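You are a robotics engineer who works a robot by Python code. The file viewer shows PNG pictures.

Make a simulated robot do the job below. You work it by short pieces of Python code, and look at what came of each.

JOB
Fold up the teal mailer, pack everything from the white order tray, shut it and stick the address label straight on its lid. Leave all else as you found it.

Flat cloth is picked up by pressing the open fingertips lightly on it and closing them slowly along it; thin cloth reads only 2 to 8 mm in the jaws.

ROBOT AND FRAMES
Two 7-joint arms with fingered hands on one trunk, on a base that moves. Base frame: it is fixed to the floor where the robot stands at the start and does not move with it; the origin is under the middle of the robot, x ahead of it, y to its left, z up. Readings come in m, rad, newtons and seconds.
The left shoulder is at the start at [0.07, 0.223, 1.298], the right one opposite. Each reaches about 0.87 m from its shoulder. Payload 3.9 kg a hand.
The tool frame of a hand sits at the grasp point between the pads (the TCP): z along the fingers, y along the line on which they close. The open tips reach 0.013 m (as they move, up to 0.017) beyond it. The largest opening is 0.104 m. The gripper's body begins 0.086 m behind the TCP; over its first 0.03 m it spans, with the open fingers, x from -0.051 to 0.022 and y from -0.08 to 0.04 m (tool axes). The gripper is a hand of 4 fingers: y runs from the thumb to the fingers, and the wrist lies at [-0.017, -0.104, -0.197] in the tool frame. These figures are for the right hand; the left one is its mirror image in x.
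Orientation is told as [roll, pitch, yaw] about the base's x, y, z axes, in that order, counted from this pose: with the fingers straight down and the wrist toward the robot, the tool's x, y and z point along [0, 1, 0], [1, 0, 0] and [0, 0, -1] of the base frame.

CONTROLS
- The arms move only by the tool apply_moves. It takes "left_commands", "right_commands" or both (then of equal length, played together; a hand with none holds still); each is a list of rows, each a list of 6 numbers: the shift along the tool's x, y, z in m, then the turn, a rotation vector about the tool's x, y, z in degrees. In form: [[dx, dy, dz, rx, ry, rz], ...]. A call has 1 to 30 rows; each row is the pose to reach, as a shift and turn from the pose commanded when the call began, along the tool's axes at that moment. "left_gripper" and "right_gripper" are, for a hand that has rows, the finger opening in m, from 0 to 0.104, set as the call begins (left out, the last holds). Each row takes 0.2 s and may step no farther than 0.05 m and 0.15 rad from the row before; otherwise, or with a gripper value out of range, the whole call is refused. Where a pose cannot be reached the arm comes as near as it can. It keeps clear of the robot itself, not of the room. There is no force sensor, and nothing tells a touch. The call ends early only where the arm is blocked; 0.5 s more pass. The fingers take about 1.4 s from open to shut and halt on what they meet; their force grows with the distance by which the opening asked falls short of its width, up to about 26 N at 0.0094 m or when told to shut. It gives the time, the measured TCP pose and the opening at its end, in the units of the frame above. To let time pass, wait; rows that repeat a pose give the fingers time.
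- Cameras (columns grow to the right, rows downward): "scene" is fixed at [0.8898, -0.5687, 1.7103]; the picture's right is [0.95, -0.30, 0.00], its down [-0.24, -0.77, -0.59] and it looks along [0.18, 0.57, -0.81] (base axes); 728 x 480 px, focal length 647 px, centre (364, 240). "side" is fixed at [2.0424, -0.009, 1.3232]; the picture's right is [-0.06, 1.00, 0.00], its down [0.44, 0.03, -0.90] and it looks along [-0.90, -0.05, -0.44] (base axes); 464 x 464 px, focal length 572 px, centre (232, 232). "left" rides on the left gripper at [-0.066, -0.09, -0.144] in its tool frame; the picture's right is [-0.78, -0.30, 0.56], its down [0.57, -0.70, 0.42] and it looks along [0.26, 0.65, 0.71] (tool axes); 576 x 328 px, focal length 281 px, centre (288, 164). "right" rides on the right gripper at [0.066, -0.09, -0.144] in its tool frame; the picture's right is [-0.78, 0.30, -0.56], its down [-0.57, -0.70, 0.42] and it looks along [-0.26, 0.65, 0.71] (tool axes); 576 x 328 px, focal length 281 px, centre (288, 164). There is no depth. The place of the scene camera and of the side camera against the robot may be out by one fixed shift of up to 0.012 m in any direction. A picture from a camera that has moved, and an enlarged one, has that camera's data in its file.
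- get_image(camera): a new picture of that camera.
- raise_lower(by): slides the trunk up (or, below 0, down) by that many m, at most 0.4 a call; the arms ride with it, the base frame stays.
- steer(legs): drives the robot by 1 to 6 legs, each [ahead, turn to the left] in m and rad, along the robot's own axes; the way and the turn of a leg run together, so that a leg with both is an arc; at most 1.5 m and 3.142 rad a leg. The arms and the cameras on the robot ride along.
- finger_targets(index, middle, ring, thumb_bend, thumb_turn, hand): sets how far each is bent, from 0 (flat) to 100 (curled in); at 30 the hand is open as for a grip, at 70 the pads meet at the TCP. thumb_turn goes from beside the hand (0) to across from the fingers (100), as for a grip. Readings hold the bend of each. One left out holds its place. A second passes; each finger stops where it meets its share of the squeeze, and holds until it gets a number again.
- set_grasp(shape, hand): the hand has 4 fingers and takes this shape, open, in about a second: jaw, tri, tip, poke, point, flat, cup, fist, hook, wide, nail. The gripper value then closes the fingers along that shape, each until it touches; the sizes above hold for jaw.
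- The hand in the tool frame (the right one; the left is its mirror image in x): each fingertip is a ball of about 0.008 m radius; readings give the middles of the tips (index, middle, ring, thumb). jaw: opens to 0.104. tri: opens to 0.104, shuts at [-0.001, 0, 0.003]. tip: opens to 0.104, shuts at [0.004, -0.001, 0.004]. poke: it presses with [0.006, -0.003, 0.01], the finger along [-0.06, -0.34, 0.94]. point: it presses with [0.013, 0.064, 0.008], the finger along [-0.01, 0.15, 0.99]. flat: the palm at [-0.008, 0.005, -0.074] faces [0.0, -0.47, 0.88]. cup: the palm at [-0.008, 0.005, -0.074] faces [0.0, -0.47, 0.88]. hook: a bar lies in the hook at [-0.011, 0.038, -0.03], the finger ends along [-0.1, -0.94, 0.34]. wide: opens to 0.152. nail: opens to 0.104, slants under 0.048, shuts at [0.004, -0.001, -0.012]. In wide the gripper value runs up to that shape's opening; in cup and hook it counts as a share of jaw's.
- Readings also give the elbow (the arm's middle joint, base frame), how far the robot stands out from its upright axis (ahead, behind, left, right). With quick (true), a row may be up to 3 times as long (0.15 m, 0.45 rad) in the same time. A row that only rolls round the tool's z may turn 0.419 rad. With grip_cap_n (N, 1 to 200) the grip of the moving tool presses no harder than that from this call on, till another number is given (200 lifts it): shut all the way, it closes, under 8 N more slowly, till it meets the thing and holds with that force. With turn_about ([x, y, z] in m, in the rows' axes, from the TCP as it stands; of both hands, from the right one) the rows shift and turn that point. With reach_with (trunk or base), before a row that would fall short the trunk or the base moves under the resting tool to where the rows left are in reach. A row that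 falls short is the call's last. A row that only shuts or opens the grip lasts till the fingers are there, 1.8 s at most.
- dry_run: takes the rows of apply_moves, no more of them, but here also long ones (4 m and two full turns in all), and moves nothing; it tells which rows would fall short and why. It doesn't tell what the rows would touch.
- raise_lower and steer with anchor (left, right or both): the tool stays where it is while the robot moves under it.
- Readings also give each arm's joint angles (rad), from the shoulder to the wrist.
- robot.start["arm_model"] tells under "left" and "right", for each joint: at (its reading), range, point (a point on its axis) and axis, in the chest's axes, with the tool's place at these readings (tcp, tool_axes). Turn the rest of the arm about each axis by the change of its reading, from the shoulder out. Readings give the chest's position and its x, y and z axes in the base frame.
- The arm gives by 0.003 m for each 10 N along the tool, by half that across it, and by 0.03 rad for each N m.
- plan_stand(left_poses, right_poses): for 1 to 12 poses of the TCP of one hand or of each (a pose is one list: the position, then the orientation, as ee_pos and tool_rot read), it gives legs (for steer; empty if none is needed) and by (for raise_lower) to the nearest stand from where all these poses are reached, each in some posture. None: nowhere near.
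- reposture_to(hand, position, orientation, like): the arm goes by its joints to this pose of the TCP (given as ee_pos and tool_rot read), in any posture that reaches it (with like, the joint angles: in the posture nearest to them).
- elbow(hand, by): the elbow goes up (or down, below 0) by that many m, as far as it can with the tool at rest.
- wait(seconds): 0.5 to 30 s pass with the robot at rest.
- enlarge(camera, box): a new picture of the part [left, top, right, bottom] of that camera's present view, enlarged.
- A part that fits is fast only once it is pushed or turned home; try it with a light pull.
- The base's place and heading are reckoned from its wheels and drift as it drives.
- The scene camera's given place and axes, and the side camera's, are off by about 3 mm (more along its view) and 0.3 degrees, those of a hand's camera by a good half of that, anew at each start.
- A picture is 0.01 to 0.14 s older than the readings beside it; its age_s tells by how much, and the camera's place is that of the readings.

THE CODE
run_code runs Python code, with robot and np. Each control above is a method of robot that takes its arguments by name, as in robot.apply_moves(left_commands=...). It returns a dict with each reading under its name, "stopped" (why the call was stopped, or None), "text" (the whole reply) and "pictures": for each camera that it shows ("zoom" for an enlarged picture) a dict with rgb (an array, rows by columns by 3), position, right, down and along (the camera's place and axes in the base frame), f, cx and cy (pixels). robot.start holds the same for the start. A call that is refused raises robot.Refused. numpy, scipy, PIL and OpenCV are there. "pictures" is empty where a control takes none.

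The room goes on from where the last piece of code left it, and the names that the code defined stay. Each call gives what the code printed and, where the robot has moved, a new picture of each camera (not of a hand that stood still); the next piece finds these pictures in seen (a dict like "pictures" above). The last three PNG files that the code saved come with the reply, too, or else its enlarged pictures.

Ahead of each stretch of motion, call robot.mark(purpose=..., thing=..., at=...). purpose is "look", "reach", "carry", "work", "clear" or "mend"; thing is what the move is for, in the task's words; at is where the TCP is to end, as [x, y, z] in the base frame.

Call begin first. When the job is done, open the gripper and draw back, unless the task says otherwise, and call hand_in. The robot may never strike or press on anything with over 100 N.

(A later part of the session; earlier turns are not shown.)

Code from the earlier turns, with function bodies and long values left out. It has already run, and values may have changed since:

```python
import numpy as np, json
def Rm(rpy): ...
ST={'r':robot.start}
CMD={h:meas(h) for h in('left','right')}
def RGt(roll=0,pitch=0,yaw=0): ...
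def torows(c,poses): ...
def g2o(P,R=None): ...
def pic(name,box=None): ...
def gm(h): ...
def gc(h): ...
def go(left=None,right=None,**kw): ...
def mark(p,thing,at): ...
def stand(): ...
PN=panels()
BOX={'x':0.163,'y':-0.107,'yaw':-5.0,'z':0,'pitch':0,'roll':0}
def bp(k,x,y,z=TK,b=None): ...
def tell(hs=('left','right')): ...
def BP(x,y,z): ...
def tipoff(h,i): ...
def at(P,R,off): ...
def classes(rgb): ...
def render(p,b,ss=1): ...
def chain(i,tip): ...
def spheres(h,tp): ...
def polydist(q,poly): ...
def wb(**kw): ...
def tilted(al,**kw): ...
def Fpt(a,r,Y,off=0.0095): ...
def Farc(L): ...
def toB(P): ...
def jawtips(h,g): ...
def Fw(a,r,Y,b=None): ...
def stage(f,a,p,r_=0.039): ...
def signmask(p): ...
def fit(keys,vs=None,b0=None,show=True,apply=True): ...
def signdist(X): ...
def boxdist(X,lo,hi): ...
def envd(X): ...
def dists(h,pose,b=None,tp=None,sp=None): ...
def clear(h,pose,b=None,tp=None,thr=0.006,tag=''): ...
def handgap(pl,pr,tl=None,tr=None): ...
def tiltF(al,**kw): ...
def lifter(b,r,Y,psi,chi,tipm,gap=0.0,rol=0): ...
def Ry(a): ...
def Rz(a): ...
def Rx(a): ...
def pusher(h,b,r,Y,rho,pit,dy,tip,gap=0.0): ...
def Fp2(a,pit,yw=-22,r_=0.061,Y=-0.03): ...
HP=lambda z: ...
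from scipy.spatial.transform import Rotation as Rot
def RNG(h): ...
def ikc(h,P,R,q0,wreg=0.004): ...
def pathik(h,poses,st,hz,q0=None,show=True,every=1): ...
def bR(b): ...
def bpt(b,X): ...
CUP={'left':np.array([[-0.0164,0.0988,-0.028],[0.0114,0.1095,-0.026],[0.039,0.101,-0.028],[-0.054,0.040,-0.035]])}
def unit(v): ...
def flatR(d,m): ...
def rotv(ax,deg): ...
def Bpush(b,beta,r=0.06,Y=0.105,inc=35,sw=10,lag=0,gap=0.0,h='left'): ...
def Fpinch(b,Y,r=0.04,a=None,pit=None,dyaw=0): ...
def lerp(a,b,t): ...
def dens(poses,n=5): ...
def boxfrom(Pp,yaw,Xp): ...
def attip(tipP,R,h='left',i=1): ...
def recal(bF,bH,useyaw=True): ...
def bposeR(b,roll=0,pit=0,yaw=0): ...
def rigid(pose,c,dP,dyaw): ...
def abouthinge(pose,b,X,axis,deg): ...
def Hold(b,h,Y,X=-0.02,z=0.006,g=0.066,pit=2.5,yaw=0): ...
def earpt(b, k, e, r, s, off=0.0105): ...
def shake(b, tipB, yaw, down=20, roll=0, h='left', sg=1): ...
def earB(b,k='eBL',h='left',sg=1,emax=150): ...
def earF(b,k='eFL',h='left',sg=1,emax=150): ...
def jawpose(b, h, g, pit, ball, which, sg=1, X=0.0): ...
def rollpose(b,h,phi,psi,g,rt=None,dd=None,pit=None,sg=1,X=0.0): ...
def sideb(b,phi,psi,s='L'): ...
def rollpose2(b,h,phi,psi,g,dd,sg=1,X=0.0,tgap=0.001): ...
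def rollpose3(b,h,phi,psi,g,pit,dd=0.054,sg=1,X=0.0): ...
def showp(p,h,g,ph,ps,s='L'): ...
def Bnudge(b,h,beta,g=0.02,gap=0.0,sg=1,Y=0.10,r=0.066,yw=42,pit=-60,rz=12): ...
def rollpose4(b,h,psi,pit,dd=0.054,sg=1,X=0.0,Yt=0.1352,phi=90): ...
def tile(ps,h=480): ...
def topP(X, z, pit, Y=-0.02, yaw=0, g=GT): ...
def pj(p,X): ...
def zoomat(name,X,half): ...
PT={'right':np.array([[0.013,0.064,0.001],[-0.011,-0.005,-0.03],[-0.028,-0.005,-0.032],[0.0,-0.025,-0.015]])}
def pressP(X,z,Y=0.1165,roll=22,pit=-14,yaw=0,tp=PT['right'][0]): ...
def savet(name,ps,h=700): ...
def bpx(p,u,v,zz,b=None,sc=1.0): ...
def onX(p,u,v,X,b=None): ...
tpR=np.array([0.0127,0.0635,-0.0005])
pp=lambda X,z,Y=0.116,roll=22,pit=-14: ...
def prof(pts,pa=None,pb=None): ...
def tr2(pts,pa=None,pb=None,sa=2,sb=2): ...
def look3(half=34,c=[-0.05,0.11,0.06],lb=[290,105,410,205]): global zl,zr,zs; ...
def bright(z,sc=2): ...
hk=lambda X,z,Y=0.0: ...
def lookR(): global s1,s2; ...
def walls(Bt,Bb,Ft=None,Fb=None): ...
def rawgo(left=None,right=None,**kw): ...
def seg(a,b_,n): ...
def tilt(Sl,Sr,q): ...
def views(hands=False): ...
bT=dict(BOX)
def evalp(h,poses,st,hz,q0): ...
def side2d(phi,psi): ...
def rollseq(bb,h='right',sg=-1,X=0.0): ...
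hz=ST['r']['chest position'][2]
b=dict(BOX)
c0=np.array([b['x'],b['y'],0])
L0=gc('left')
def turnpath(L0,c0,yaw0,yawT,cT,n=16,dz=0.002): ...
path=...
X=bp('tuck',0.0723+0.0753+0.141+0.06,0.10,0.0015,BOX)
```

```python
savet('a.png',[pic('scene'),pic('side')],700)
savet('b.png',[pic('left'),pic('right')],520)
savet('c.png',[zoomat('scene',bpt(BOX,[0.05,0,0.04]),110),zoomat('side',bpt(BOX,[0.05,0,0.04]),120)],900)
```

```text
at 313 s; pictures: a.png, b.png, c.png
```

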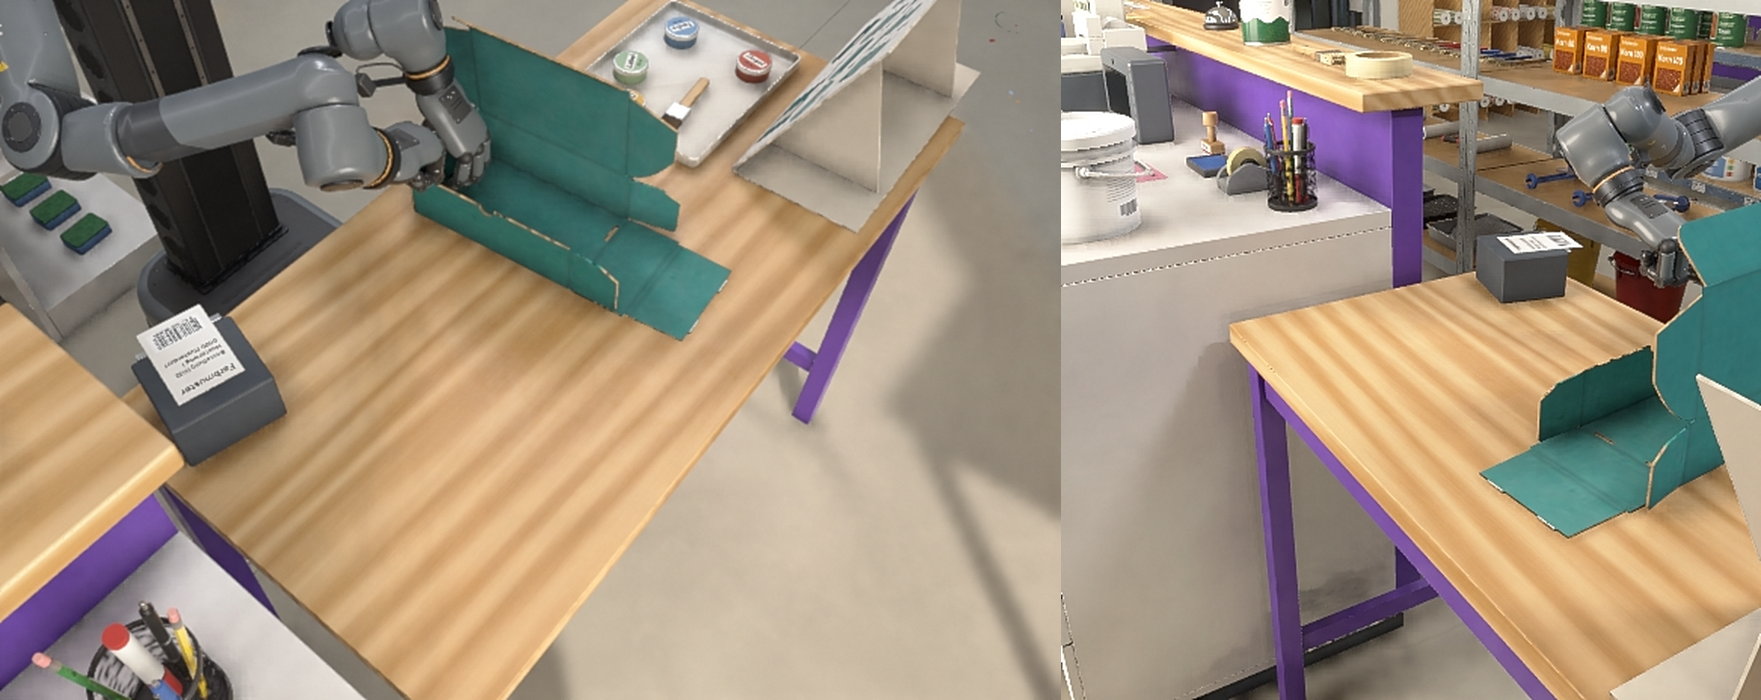

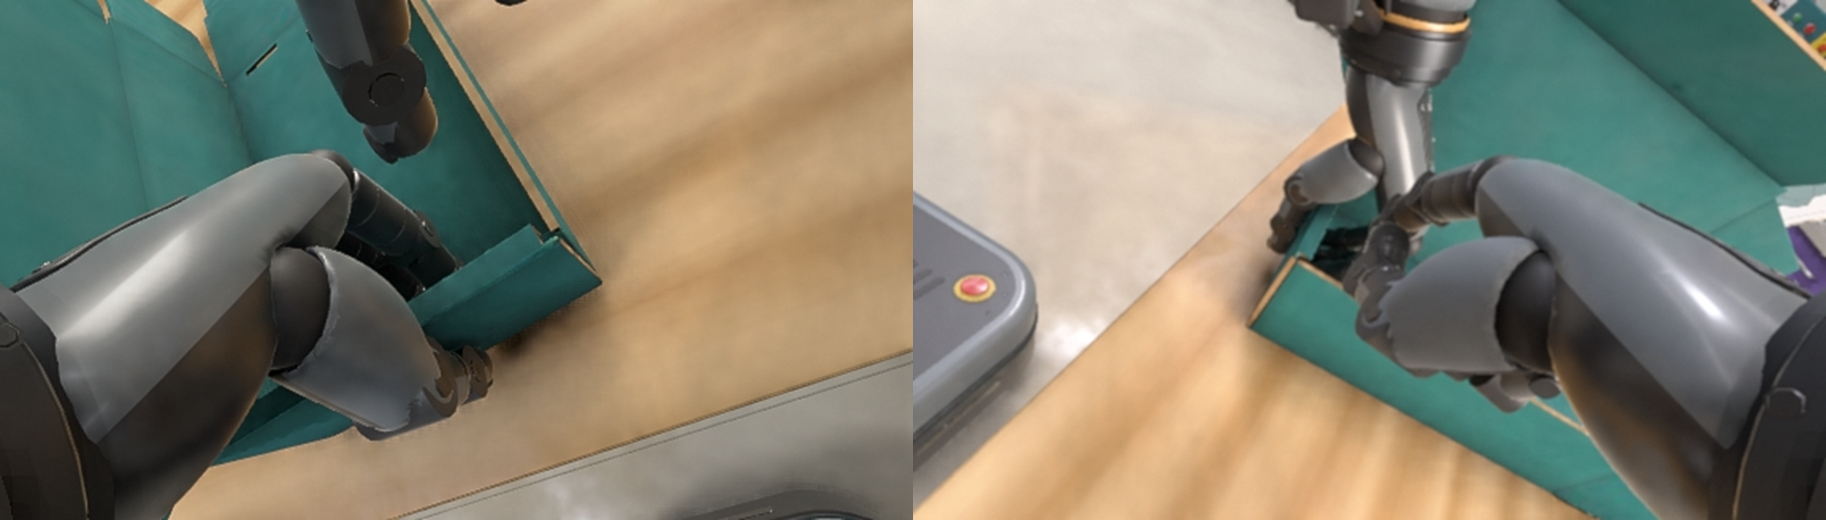

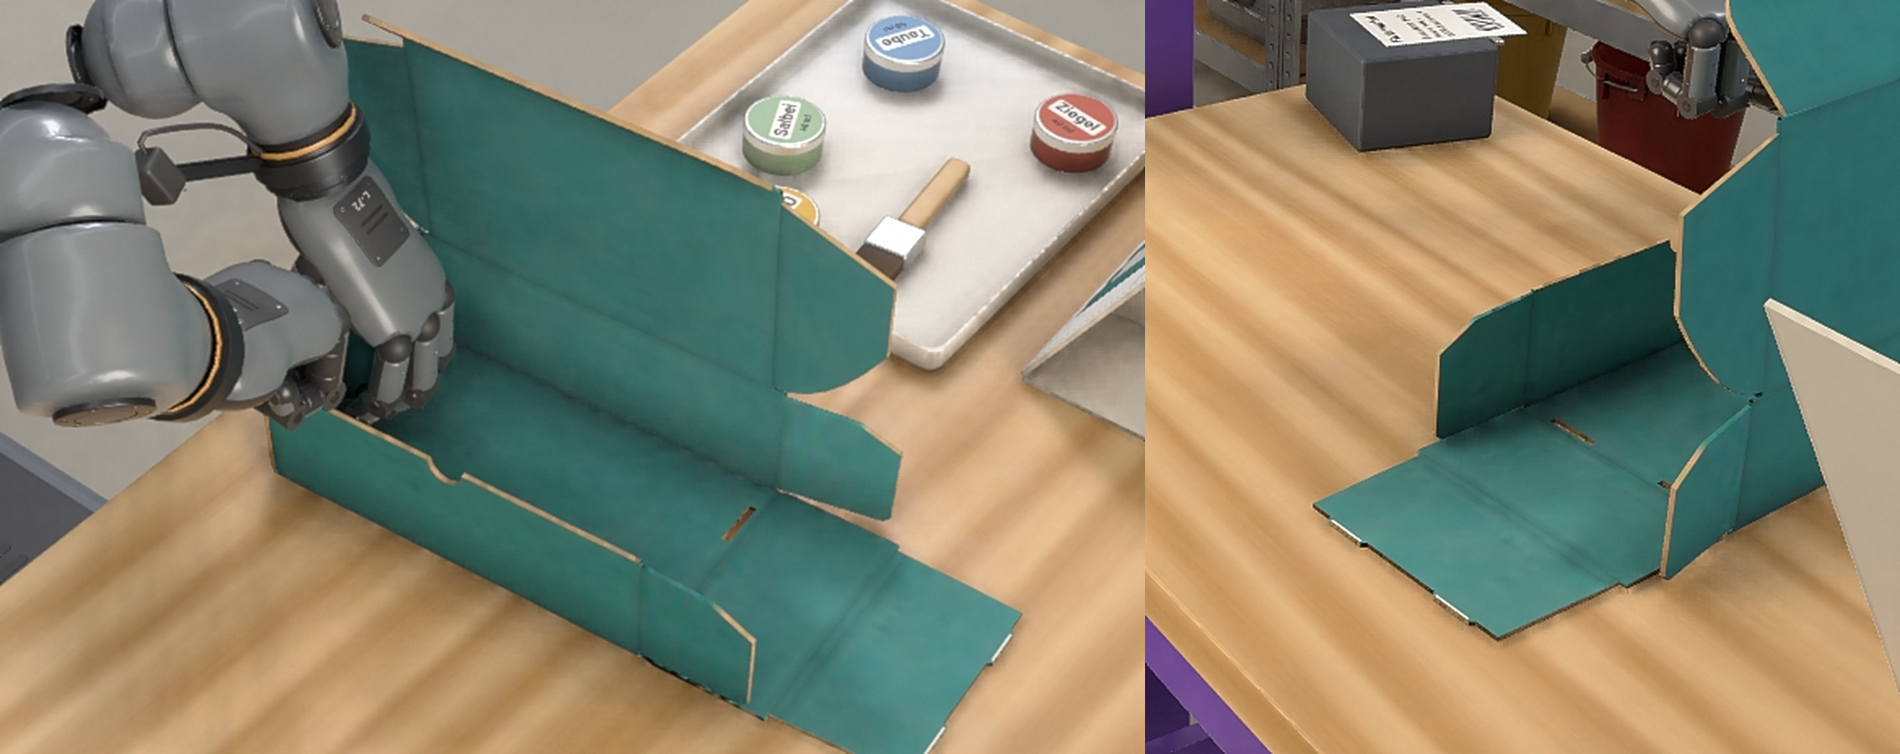

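```python
print(PN.keys()); print(PT); print(tpR); print(CUP)
print(RNG('right'))
for k,v in PN.items(): print(k,v[0],np.round(v[2],3).tolist())
```

```text
dict_keys(['base', 'F', 'B', 'lid', 'tuck', 'eFL', 'eBL', 'oL', 'sL', 'iL', 'dL', 'eFR', 'eBR', 'oR', 'sR', 'iR', 'dR'])
{'right': array([[ 0.013,  0.064,  0.001],
       [-0.011, -0.005, -0.03 ],
       [-0.028, -0.005, -0.032],
       [ 0.   , -0.025, -0.015]])}
[ 0.0127  0.0635 -0.0005]
{'left': array([[-0.0164,  0.0988, -0.028 ],
       [ 0.0114,  0.1095, -0.026 ],
       [ 0.039 ,  0.101 , -0.028 ],
       [-0.054 ,  0.04  , -0.035 ]]), 'right': array([[ 0.0164,  0.0988, -0.028 ],
       [-0.0114,  0.1095, -0.026 ],
       [-0.039 ,  0.101 , -0.028 ],
       [ 0.054 ,  0.04  , -0.035 ]])}
[[-1.1519  2.9671]
 [-0.4014  2.5656]
 [-2.5656  2.5656]
 [ 0.0349  2.5133]
 [-2.8623  2.8623]
 [-2.0071  2.0071]
 [-3.002   3.002 ]]
base None [[-0.072, -0.122], [0.072, -0.122], [0.072, 0.122], [-0.072, 0.122]]
F base [[-0.072, -0.122], [-0.072, 0.122], [-0.148, 0.122], [-0.148, 0.011], [-0.138, 0.0], [-0.148, -0.011], [-0.148, -0.122]]
B base [[0.072, -0.122], [0.072, 0.122], [0.148, 0.122], [0.148, -0.122]]
lid B [[0.148, -0.113], [0.148, 0.113], [0.289, 0.113], [0.289, -0.113]]
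tuck lid [[0.289, -0.108], [0.289, 0.108], [0.337, 0.108], [0.351, 0.103], [0.357, 0.088], [0.357, -0.088], [0.351, -0.103], [0.337, -0.108]]
eFL F [[-0.075, 0.122], [-0.075, 0.19], [-0.129, 0.19], [-0.142, 0.165], [-0.145, 0.122]]
eBL B [[0.075, 0.122], [0.075, 0.19], [0.129, 0.19], [0.142, 0.165], [0.145, 0.122]]
oL base [[-0.074, 0.122], [0.074, 0.122], [0.074, 0.198], [-0.074, 0.198]]
sL oL [[-0.07, 0.198], [0.07, 0.198], [0.07, 0.207], [-0.07, 0.207]]
iL sL [[-0.069, 0.207], [0.069, 0.207], [0.066, 0.278], [0.051, 0.278], [0.051, 0.282], [0.026, 0.282], [0.026, 0.278], [-0.026, 0.278], [-0.026, 0.282], [-0.051, 0.282], [-0.051, 0.278], [-0.066, 0.278]]
dL lid [[0.15, 0.113], [0.154, 0.13], [0.173, 0.155], [0.21, 0.179], [0.258, 0.179], [0.281, 0.113]]
eFR F [[-0.075, -0.122], [-0.075, -0.19], [-0.129, -0.19], [-0.142, -0.165], [-0.145, -0.122]]
eBR B [[0.075, -0.122], [0.075, -0.19], [0.129, -0.19], [0.142, -0.165], [0.145, -0.122]]
oR base [[-0.074, -0.122], [0.074, -0.122], [0.074, -0.198], [-0.074, -0.198]]
sR oR [[-0.07, -0.198], [0.07, -0.198], [0.07, -0.207], [-0.07, -0.207]]
iR sR [[-0.069, -0.207], [0.069, -0.207], [0.066, -0.278], [0.051, -0.278], [0.051, -0.282], [0.026, -0.282], [0.026, -0.278], [-0.026, -0.278], [-0.026, -0.282], [-0.051, -0.282], [-0.051, -0.278], [-0.066, -0.278]]
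dR lid [[0.15, -0.113], [0.154, -0.13], [0.173, -0.155], [0.21, -0.179], [0.258, -0.179], [0.281, -0.113]]
at 313 s; pictures: none, as the robot has not moved
```

```python
b=dict(BOX)
def lidb(b,a):
    bb=dict(b); bb['lid']=a; return bb
for Y in (0.0,-0.03):
  for pit in (-50,-60):
    print('Y',Y,'pit',pit)
    for X,z,a in ((-0.03,0.14,10.8),(0.035,0.165,10.8),(0.06,0.165,0),(0.085,0.162,-16),(0.11,0.158,-31)):
        p=pp(X,z,Y,0,pit); print(np.round(p[0],3),handgap(gm('left'),p),end=' '); clear('right',p,lidb(b,a),thr=0.012)
L0=gc('left'); c0=(BOX['x'],BOX['y'])
tp_=turnpath(L0,c0,BOX['yaw'],-40,(-0.175,-0.01))
o=pathik('left',tp_,stand(),ST['r']['chest_position'][2] if 'chest_position' in ST['r'] else 1.154,every=2)
print([k for k in ST['r'].keys()])
```

```text
Y 0.0 pit -50
[-0.094 -0.064  0.892] (0.06, 'palm', 'idxT')  right 
[-0.099  0.001  0.917] (0.061, 'palm', 'th2')  right 
[-0.102  0.026  0.917] (0.06, 'palm', 'th1')  right lid/idxT:8
[-0.104  0.051  0.914] (0.059, 'palm', 'th1')  right lid/idxT:7
[-0.106  0.076  0.91 ] (0.059, 'palm', 'th1')  right lid/idxT:5
Y 0.0 pit -60
[-0.095 -0.055  0.886] (0.06, 'palm', 'idxT')  right 
[-0.1    0.01   0.911] (0.055, 'palm', 'th2')  right 
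[-0.102  0.035  0.911] (0.054, 'palm', 'th1')  right lid/idxT:8
[-0.104  0.06   0.908] (0.054, 'palm', 'th1')  right lid/idxT:7
[-0.107  0.085  0.904] (0.046, 'palm', 'cam')  right F/wrist:6 F/cam:11 lid/idxT:5
Y -0.03 pit -50
[-0.064 -0.061  0.892] (0.087, 'palm', 'idxT')  right 
[-0.07   0.003  0.917] (0.087, 'palm', 'th2')  right 
[-0.072  0.028  0.917] (0.088, 'palm', 'th1')  right lid/idxT:8
[-0.074  0.053  0.914] (0.087, 'palm', 'th1')  right lid/idxT:7
[-0.076  0.078  0.91 ] (0.07, 'palm', 'cam')  right lid/idxT:5
Y -0.03 pit -60
[-0.065 -0.052  0.886] (0.087, 'palm', 'idxT')  right 
[-0.07   0.013  0.911] (0.083, 'palm', 'th2')  right 
[-0.072  0.037  0.911] (0.083, 'palm', 'th1')  right lid/idxT:8
[-0.075  0.062  0.908] (0.08, 'palm', 'cam')  right lid/idxT:7
[-0.077  0.087  0.904] (0.058, 'idx1', 'cam')  right F/wrist:6 F/cam:11 lid/idxT:5
l 0 [-0.237 -0.023  0.82 ] e 0.0000 q [ 0.58  0.28 -0.77  1.76  0.34 -1.79  1.11] mg 0.22(6) elb [-0.5   0.23  0.93] wr [-0.27 -0.01  1.04]
l 2 [-0.243  0.013  0.821] e 0.0000 q [ 0.57  0.45 -0.77  1.88  0.51 -1.68  0.86] mg 0.33(6) elb [-0.51  0.28  0.94] wr [-0.27  0.03  1.04]
l 4 [-0.239  0.047  0.822] e 0.0000 q [ 0.58  0.61 -0.75  1.92  0.7  -1.56  0.57] mg 0.44(6) elb [-0.51  0.32  0.96] wr [-0.26  0.08  1.04]
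l 6 [-0.227  0.078  0.822] e 0.0000 q [ 0.62  0.72 -0.74  1.89  0.89 -1.46  0.24] mg 0.54(6) elb [-0.5   0.34  0.99] wr [-0.24  0.11  1.04]
l 8 [-0.208  0.102  0.822] e 0.0000 q [ 0.69  0.77 -0.75  1.79  1.08 -1.41 -0.13] mg 0.60(6) elb [-0.49  0.35  1.01] wr [-0.21  0.14  1.04]
l 10 [-0.183  0.117  0.822] e 0.0000 q [ 0.79  0.77 -0.79  1.64  1.24 -1.4  -0.5 ] mg 0.60(6) elb [-0.47  0.34  1.03] wr [-0.18  0.15  1.04]
l 12 [-0.156  0.121  0.822] e 0.0000 q [ 0.9   0.72 -0.84  1.45  1.36 -1.44 -0.87] mg 0.57(6) elb [-0.45  0.32  1.04] wr [-0.14  0.16  1.04]
l 14 [-0.13   0.115  0.822] e 0.0000 q [ 1.03  0.62 -0.9   1.22  1.45 -1.49 -1.24] mg 0.51(6) elb [-0.42  0.29  1.06] wr [-0.1   0.14  1.04]
l 16 [-0.107  0.098  0.822] e 0.0000 q [ 1.17  0.49 -0.98  0.95  1.51 -1.55 -1.6 ] mg 0.46(6) elb [-0.4   0.24  1.08] wr [-0.07  0.12  1.04]
['stopped', 'text', 'time', 'left_ee_pos', 'left_tool_rot', 'left_finger_gap', 'left_shape', 'left_bend', 'left_fingertips', 'left_joint angles', 'left_elbow', 'right_ee_pos', 'right_tool_rot', 'right_finger_gap', 'right_shape', 'right_bend', 'right_fingertips', 'right_joint angles', 'right_elbow', "right joints allow a turn about the tool's z of", 'trunk travel left (down, up)', 'robot x, y, heading', 'stands out', 'chest position', 'chest axes', 'pictures']
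at 313 s; pictures: none, as the robot has not moved
```

```python
b=dict(BOX)
w=[pp(-0.02,0.15,0.02,0,-32),pp(0.04,0.165,-0.01,0,-50),pp(0.075,0.164,-0.01,0,-50),pp(0.108,0.159,-0.01,0,-50)]
R0=gc('right')
for p in dens([R0]+w[:2],3): print(handgap(gm('left'),p),end=' '); clear('right',p,b,thr=0.012)
r=go(right=w,dry=True)
```

```text
(0.021, 'palm', 'idxT')  right 
(0.011, 'palm', 'idxT')  right 
(0.025, 'palm', 'idxT')  right 
(0.049, 'palm', 'idxT')  right 
(0.058, 'palm', 'thT')  right 
(0.064, 'palm', 'thT')  right 
(0.069, 'palm', 'th2')  right lid/idxT:12
DRY 8 right hand would fall short: row 7, 8 (row 7: the arm is stretched; short by 0.039 m and 0.035 rad; the last pose is in reach with the trunk moved by -0.05 m; with reach_with the robot looks for a place from which the rows are in reach)
right fingertips at the last pose, as now bent (base frame): [[1.268, 0.351, 0.958], [1.219, 0.274, 0.941], [1.227, 0.256, 0.942], [1.233, 0.328, 0.949]]
at 313 s; pictures: scene, side
```

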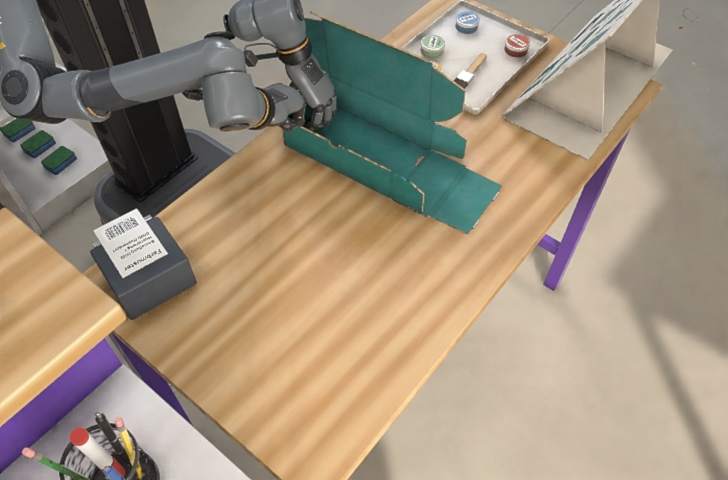

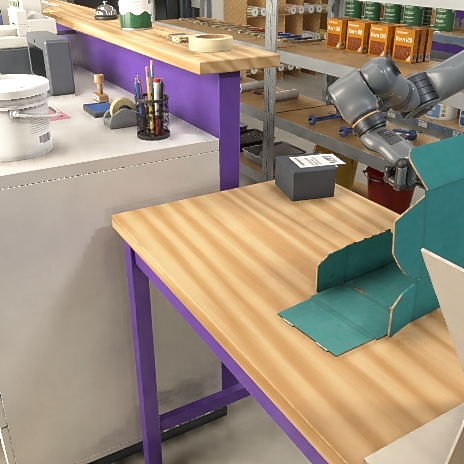

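```python
print(ST['r']['chest position'])
for Y,yw,pit in ((0.0,-15,-55),(0.01,-10,-55),(0.0,-22,-55),(-0.01,-25,-58)):
    q=lambda X,z:pressP(X,z,Y,0,pit,yw,tpR)
    w=[pressP(-0.035,0.135,0.035,0,-30,yw/2,tpR),q(0.04,0.165),q(0.075,0.164),q(0.108,0.159)]
    print(Y,yw,pit,[handgap(gm('left'),p) for p in w[::3]],evalp('right',dens([R0]+w,3),stand(),1.154,None))
    clear('right',w[-1],lidb(b,-28),thr=0.015)
```

```text
[0.7538, 0.7771, 1.154]
0.0 -15 -55 [(0.03, 'palm', 'idxT'), (0.028, 'palm', 'th1')] (np.float64(0.0), np.float64(0.49), np.float64(1.14))
 right lid/idx3:10 lid/idxT:2
0.01 -10 -55 [(0.03, 'palm', 'idxT'), (0.03, 'palm', 'th1')] (np.float64(0.0), np.float64(0.49), np.float64(1.04))
 right lid/idx3:10 lid/idxT:2
0.0 -22 -55 [(0.03, 'palm', 'idxT'), (0.014, 'palm', 'th1')] (np.float64(0.0), np.float64(0.49), np.float64(1.34))
 right lid/idx3:9 lid/idxT:2
-0.01 -25 -58 [(0.03, 'palm', 'idxT'), (0.011, 'th1', 'cam')] (np.float64(0.0), np.float64(0.49), np.float64(1.31))
 right F/wrist:13 F/cam:15 lid/idx3:9 lid/idxT:2 eFL/cam:14 oL/cam:10 sL/cam:9 iL/cam:13
at 313 s; pictures: none, as the robot has not moved
```

```python
Y,yw,pit=0.005,-12,-55
q=lambda X,z:pressP(X,z,Y,0,pit,yw,tpR)
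w=[pressP(-0.045,0.13,0.035,0,-28,yw/2,tpR),q(0.04,0.165),q(0.075,0.164),q(0.108,0.159)]
print([handgap(gm('left'),p)[0] for p in dens([R0]+w[:1],4)])
r=robot.dry_run(right_commands=torows(CMD['right'],[g2o(*p) for p in w])); print(r['text'][:300])
if 'short' not in r['text'][:120]:
    L0=gc('left')
    mark('work','mailer lid (push it back)',w[-1][0])
    rows=seg(R0,w[0],3)+seg(w[0],w[1],4)+seg(w[1],w[2],2)+seg(w[2],w[3],2)
    r=rawgo(left=[L0]*len(rows),right=rows,left_gripper=0.0,grip_cap_n=200)
    tell()
    savet('a.png',[zoomat('scene',bpt(BOX,[0.05,0,0.08]),110),zoomat('side',bpt(BOX,[0.05,0,0.12]),130)],900)
    fit(['x','y','yaw','lid','tuck'],b0=lidb(BOX,-25),show=False)
```

```text
[0.021, 0.016, 0.016, 0.021, 0.031]
every row is in reach
right fingertips at the last pose, as now bent (base frame): [[1.258, 0.362, 0.958], [1.195, 0.298, 0.933], [1.2, 0.279, 0.934], [1.22, 0.347, 0.946]]
left P [-0.2332 -0.0211  0.8216] rpy [ 0.1 18.4  8.8] err mm [3.9 1.4 1.9] gap 0.0119 bend [67.0, 65.0, 66.0, 68.0, 100.0] q [ 0.55  0.22 -0.72  1.74  0.27 -1.79  1.04] elb [-0.52  0.21  0.92]
right P [-0.1178  0.0749  0.9049] rpy [  0.5 -54.8  82.6] err mm [ 0.8 -0.2 -2.8] gap 0.096 bend [30.0, 100.0, 100.0, 100.0, 87.0] q [ 0.77  0.16 -0.28  1.05  1.9  -1.06 -1.41] elb [-0.46 -0.26  0.97]
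t 316.1 chest z 1.1544
fit {'x': -0.1131, 'y': 0.0148, 'yaw': 96.8319, 'lid': -22.9652, 'tuck': 46.9085} cost 9929 -> 2211
at 316 s; pictures: scene, right, side, a.png
```

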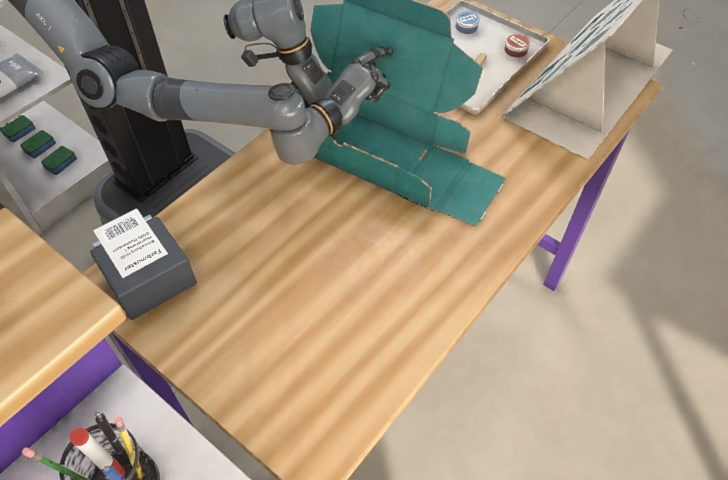

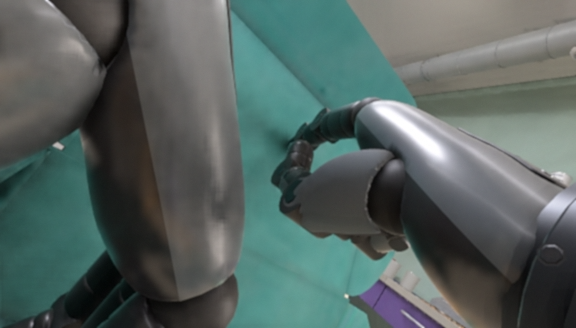

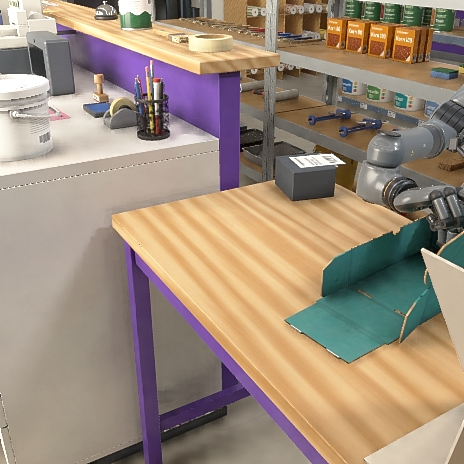

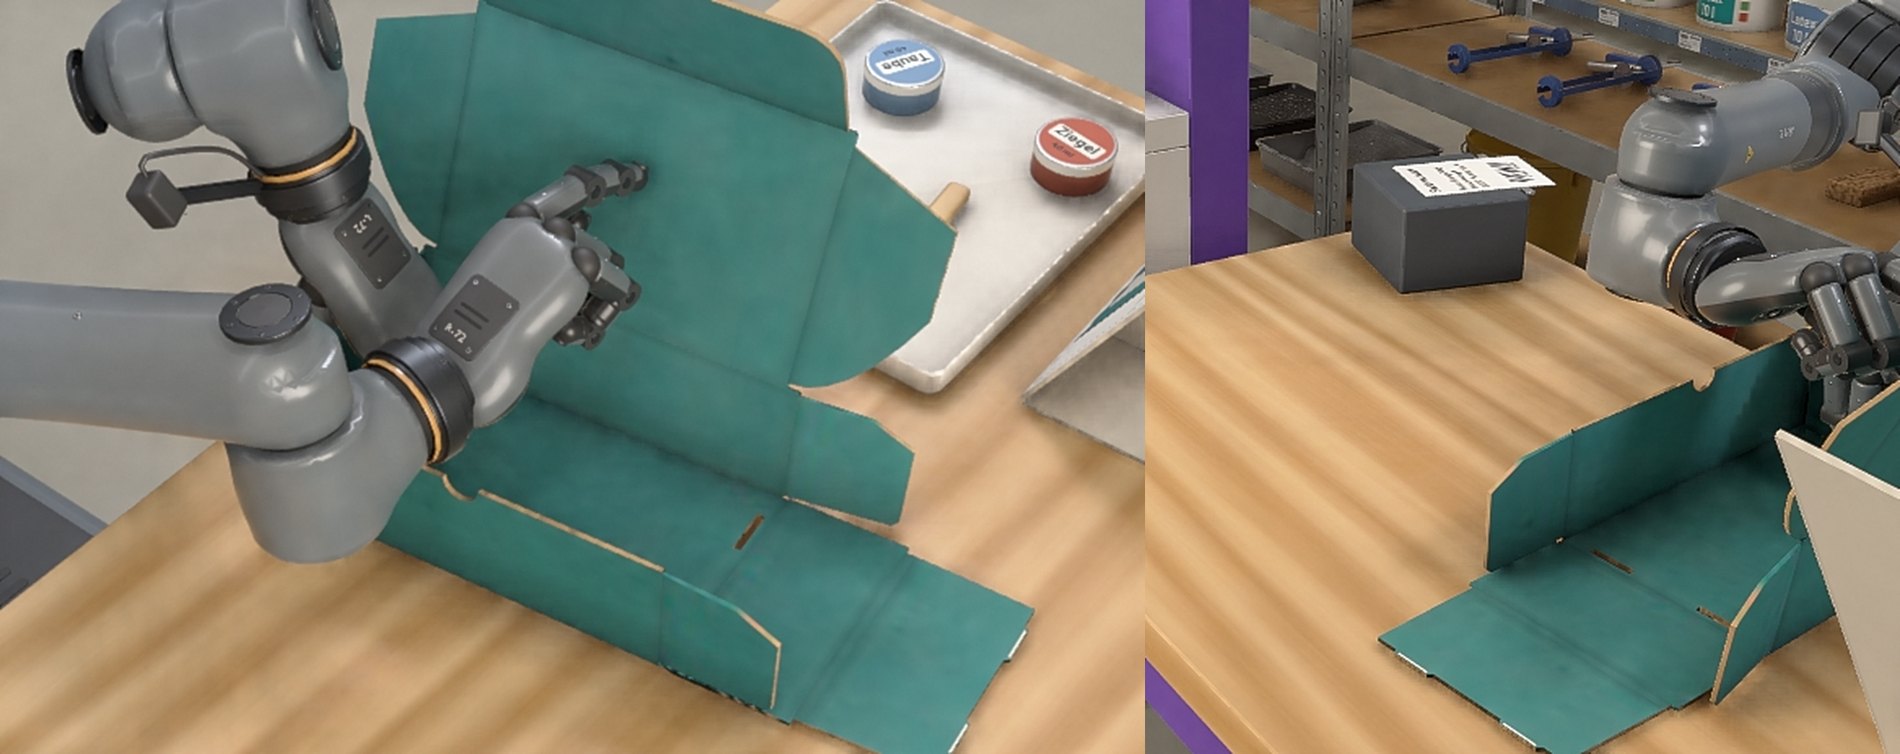

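```python
rpy=lambda R:np.round(np.degrees(toRPY(R)),1) if 'toRPY' in globals() else None
bT.update(lid=-5,F=85,B=85)
eb=earB(bT,'eBR','right',-1); ef=earF(bT,'eFR','right',-1)
for e,p in eb[:2]+eb[-1:]+ef[:1]+ef[-1:]: print(e,np.round(p[0],3),np.round(p[1][:,2],2),np.round(p[1][:,1],2))
R0=gc('right')
Rb=(R0[0]+np.array([-0.015,-0.13,0.025]),R0[1])
Rs=(eb[0][1][0]+np.array([-0.05,-0.16,0.10]),eb[0][1][1])
print(np.round(Rs[0],3), np.degrees(Rot.from_matrix(R0[1].T@Rs[1]).magnitude()))
for hz in (1.154,1.21):
    print(hz); o=pathik('right',dens([R0,Rb],2)+dens([Rb,Rs],8)[1:]+dens([Rs,eb[0][1]],3)[1:]+[p for e,p in eb[1:]],stand(),hz,every=3)
```

```text
-11 [-0.382 -0.147  0.886] [-0.28  0.96  0.01] [ 0.93  0.27 -0.26]
0 [-0.39  -0.128  0.889] [-0.24  0.97  0.01] [ 0.93  0.23 -0.28]
150 [-0.292  0.     0.901] [ 0.37  0.93 -0.04] [ 0.86 -0.36 -0.36]
0 [-0.436  0.088  0.869] [-0.02  0.92 -0.4 ] [ 0.97 -0.08 -0.21]
150 [-0.34   0.057  0.874] [-0.02  0.92 -0.4 ] [ 0.97 -0.08 -0.21]
[-0.432 -0.307  0.986] 104.38904446030371
1.154
r 0 [-0.119  0.075  0.908] e 0.0000 q [ 0.76  0.16 -0.28  1.07  1.9  -1.06 -1.4 ] mg 0.56(2) elb [-0.46 -0.26  0.97] wr [-0.13 -0.15  0.93]
r 3 [-0.171 -0.086  0.939] e 0.0000 q [ 0.46  0.46 -0.13  1.51  2.01 -1.18 -1.02] mg 0.83(6) elb [-0.53 -0.37  0.94] wr [-0.18 -0.31  0.96]
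r 6 [-0.283 -0.181  0.959] e 0.0000 q [ 0.02  0.7   0.05  1.94  2.14 -1.11 -0.29] mg 0.58(4) elb [-0.66 -0.45  0.93] wr [-0.31 -0.4   0.97]
r 9 [-0.395 -0.275  0.979] e 0.0000 q [-0.47  0.82  0.43  2.15  2.33 -1.22  0.29] mg 0.36(4) elb [-0.79 -0.47  0.98] wr [-0.44 -0.49  0.99]
r 12 [-0.399 -0.2    0.919] e 0.0000 q [-0.48  0.74  0.17  2.24  2.1  -1.06  0.47] mg 0.27(4) elb [-0.79 -0.45  0.96] wr [-0.45 -0.42  0.93]
r 15 [-0.393 -0.105  0.894] e 0.0000 q [-0.47  0.69 -0.17  2.4   1.62 -0.72  0.73] mg 0.11(4) elb [-0.8  -0.43  0.95] wr [-0.46 -0.31  0.92]
r 18 [-0.373 -0.037  0.901] e 0.0000 q [-0.53  0.28 -0.45  2.46  0.8  -0.76  1.09] mg 0.05(4) elb [-0.82 -0.32  0.9 ] wr [-0.49 -0.23  0.93]
r 21 [-0.314 -0.001  0.901] e 0.0000 q [-0.48 -0.   -0.61  2.29  0.3  -0.66  1.31] mg 0.22(4) elb [-0.81 -0.23  0.89] wr [-0.47 -0.16  0.93]
r 22 [-0.292  0.     0.901] e 0.0000 q [-0.48 -0.1  -0.64  2.22  0.12 -0.6   1.4 ] mg 0.30(4) elb [-0.8  -0.2   0.89] wr [-0.46 -0.14  0.93]
1.21
r 0 [-0.119  0.075  0.908] e 0.0000 q [ 0.8   0.1  -0.23  0.83  1.93 -1.13 -1.6 ] mg 0.50(2) elb [-0.45 -0.25  1.03] wr [-0.13 -0.15  0.93]
r 3 [-0.171 -0.086  0.939] e 0.0000 q [ 0.45  0.41 -0.14  1.37  2.02 -1.22 -1.16] mg 0.79(6) elb [-0.53 -0.36  0.98] wr [-0.18 -0.31  0.96]
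r 6 [-0.283 -0.181  0.959] e 0.0000 q [ 0.01  0.65 -0.    1.82  2.14 -1.14 -0.44] mg 0.69(4) elb [-0.66 -0.43  0.98] wr [-0.31 -0.4   0.97]
r 9 [-0.395 -0.275  0.979] e 0.0000 q [-0.46  0.81  0.3   2.04  2.31 -1.22  0.14] mg 0.47(4) elb [-0.78 -0.47  1.03] wr [-0.44 -0.49  0.99]
r 12 [-0.399 -0.2    0.919] e 0.0000 q [-0.45  0.71  0.06  2.1   2.09 -1.07  0.32] mg 0.42(4) elb [-0.79 -0.44  1.01] wr [-0.45 -0.42  0.93]
r 15 [-0.393 -0.105  0.894] e 0.0000 q [-0.45  0.64 -0.23  2.24  1.69 -0.73  0.54] mg 0.27(4) elb [-0.79 -0.42  0.99] wr [-0.46 -0.31  0.92]
r 18 [-0.373 -0.037  0.901] e 0.0000 q [-0.51  0.36 -0.47  2.32  0.94 -0.6   0.98] mg 0.19(4) elb [-0.82 -0.34  0.96] wr [-0.49 -0.23  0.93]
r 21 [-0.314 -0.001  0.901] e 0.0000 q [-0.49  0.01 -0.57  2.17  0.45 -0.53  1.17] mg 0.35(4) elb [-0.81 -0.24  0.94] wr [-0.47 -0.16  0.93]
r 22 [-0.292  0.     0.901] e 0.0000 q [-0.5  -0.11 -0.58  2.1   0.28 -0.48  1.24] mg 0.29(2) elb [-0.8  -0.2   0.95] wr [-0.46 -0.14  0.93]
at 316 s; pictures: none, as the robot has not moved
```

```python
_R00=Rm(np.zeros(3))
def rpy(R): return Rot.from_matrix(R@_R00.T).as_euler('xyz')
print(np.degrees(rpy(RGt(10,-20,30))))
tell()
Ra=gc('right'); La=gc('left')
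Rb=(Ra[0]+np.array([-0.012,-0.125,0.03]),Ra[1])
Rs=(np.array([-0.43,-0.215,0.965]),eb[0][1][1])
Rm_=lerp(Rb,Rs,0.45); Rm_=(Rm_[0]+np.array([0,-0.05,0.015]),Rm_[1])
rr=seg(Ra,Rb,4)+seg(Rb,Rm_,6)+seg(Rm_,Rs,8)
c0=(BOX['x'],BOX['y']); y0=BOX['yaw']; yT=-41; cT=(-0.175,-0.01)
NT=19
tpth=turnpath(La,c0,y0,yT,cT,n=NT)
ll=[La]*4+tpth[1:]
rr+= [rr[-1]]*(len(ll)-len(rr))
bs=[dict(BOX,lid=0,B=87)]*4+[dict(BOX,lid=0,B=87,x=c0[0]+(cT[0]-c0[0])*t**1.5,y=c0[1]+(cT[1]-c0[1])*t,yaw=y0+(yT-y0)*t) for t in np.linspace(0,1,NT+1)[1:]]
for i,(l_,r_,b_) in enumerate(zip(ll,rr,bs)):
    if i>1: print(i,round(b_['yaw']),handgap(l_,r_)[0],end=' '); clear('right',r_,b_,thr=0.025)
r=robot.dry_run(left_commands=torows(CMD['left'],[g2o(*p) for p in ll]),right_commands=torows(CMD['right'],[g2o(*p) for p in rr])); print(r['text'][:500])
```

```text
[ 10. -20.  30.]
left P [-0.2332 -0.0211  0.8216] rpy [ 0.1 18.4  8.8] err mm [3.9 1.4 1.9] gap 0.0119 bend [67.0, 65.0, 66.0, 68.0, 100.0] q [ 0.55  0.22 -0.72  1.74  0.27 -1.79  1.04] elb [-0.52  0.21  0.92]
right P [-0.1178  0.0749  0.9049] rpy [  0.5 -54.8  82.6] err mm [ 0.8 -0.2 -2.8] gap 0.096 bend [30.0, 100.0, 100.0, 100.0, 87.0] q [ 0.77  0.16 -0.28  1.05  1.9  -1.06 -1.41] elb [-0.46 -0.26  0.97]
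t 316.1 chest z 1.1544
2 97 0.047  right 
3 97 0.06  right 
4 90 0.07  right 
5 82 0.079  right 
6 75 0.099  right 
7 68 0.116  right 
8 61 0.141  right 
9 53 0.172  right 
10 46 0.193  right 
11 39 0.212  right 
12 32 0.227  right 
13 24 0.244  right 
14 17 0.261  right 
15 10 0.279  right 
16 3 0.299  right 
17 -5 0.318  right 
18 -12 0.323  right 
19 -19 0.326  right 
20 -26 0.328  right 
21 -34 0.329  right 
22 -41 0.328  right 
every row is in reach
left fingertips at the last pose, as now bent (base frame): [[1.25, 0.347, 0.814], [1.247, 0.328, 0.814], [1.247, 0.308, 0.817], [1.269, 0.338, 0.823]]
right fingertips at the last pose, as now bent (base frame): [[0.865, 0.368, 0.963], [0.773, 0.367, 0.958], [0.763, 0.367, 0.94], [0.826, 0.364, 0.977]]
at 316 s; pictures: scene, side
```

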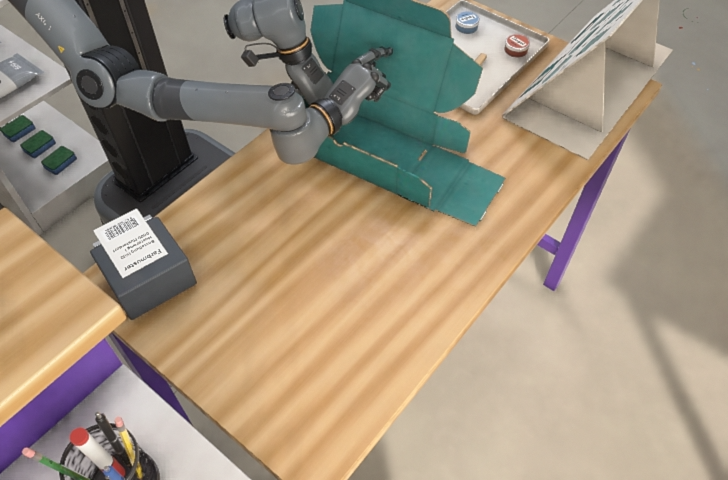

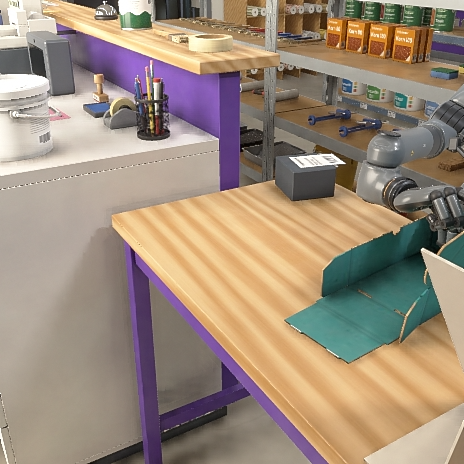

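```python
mark('carry','mailer (turn its open end toward the robot)',ll[-1][0])
r=rawgo(left=ll,right=rr)
tell()
b1=fit(['x','y','yaw','lid','tuck','F','B'],b0=dict(BOX,x=cT[0],y=cT[1],yaw=-33,lid=0,B=87))
```

```text
left P [-0.1089  0.1025  0.8218] rpy [   0.4   18.3 -129. ] err mm [-0.8  1.5  0.1] gap 0.0112 bend [67.0, 66.0, 69.0, 68.0, 100.0] q [ 1.09  0.4  -0.74  0.91  1.29 -1.67 -1.69] elb [-0.41  0.22  1.05]
right P [-0.43   -0.2133  0.9659] rpy [90.7 15.6 16.3] err mm [0.  1.7 0.9] gap 0.0 bend [29.0, 100.0, 100.0, 100.0, 87.0] q [-0.7   1.12  0.33  2.34  2.52 -0.86  0.29] elb [-0.8  -0.52  1.07]
t 321.9 chest z 1.154
fit {'x': -0.1586, 'y': -0.0078, 'yaw': -33.6838, 'lid': -4.5723, 'tuck': 40.2736, 'F': 90.7079, 'B': 87.0908} cost 13250 -> 1888
at 322 s; pictures: scene, right, left, side, a.png, b.png
```

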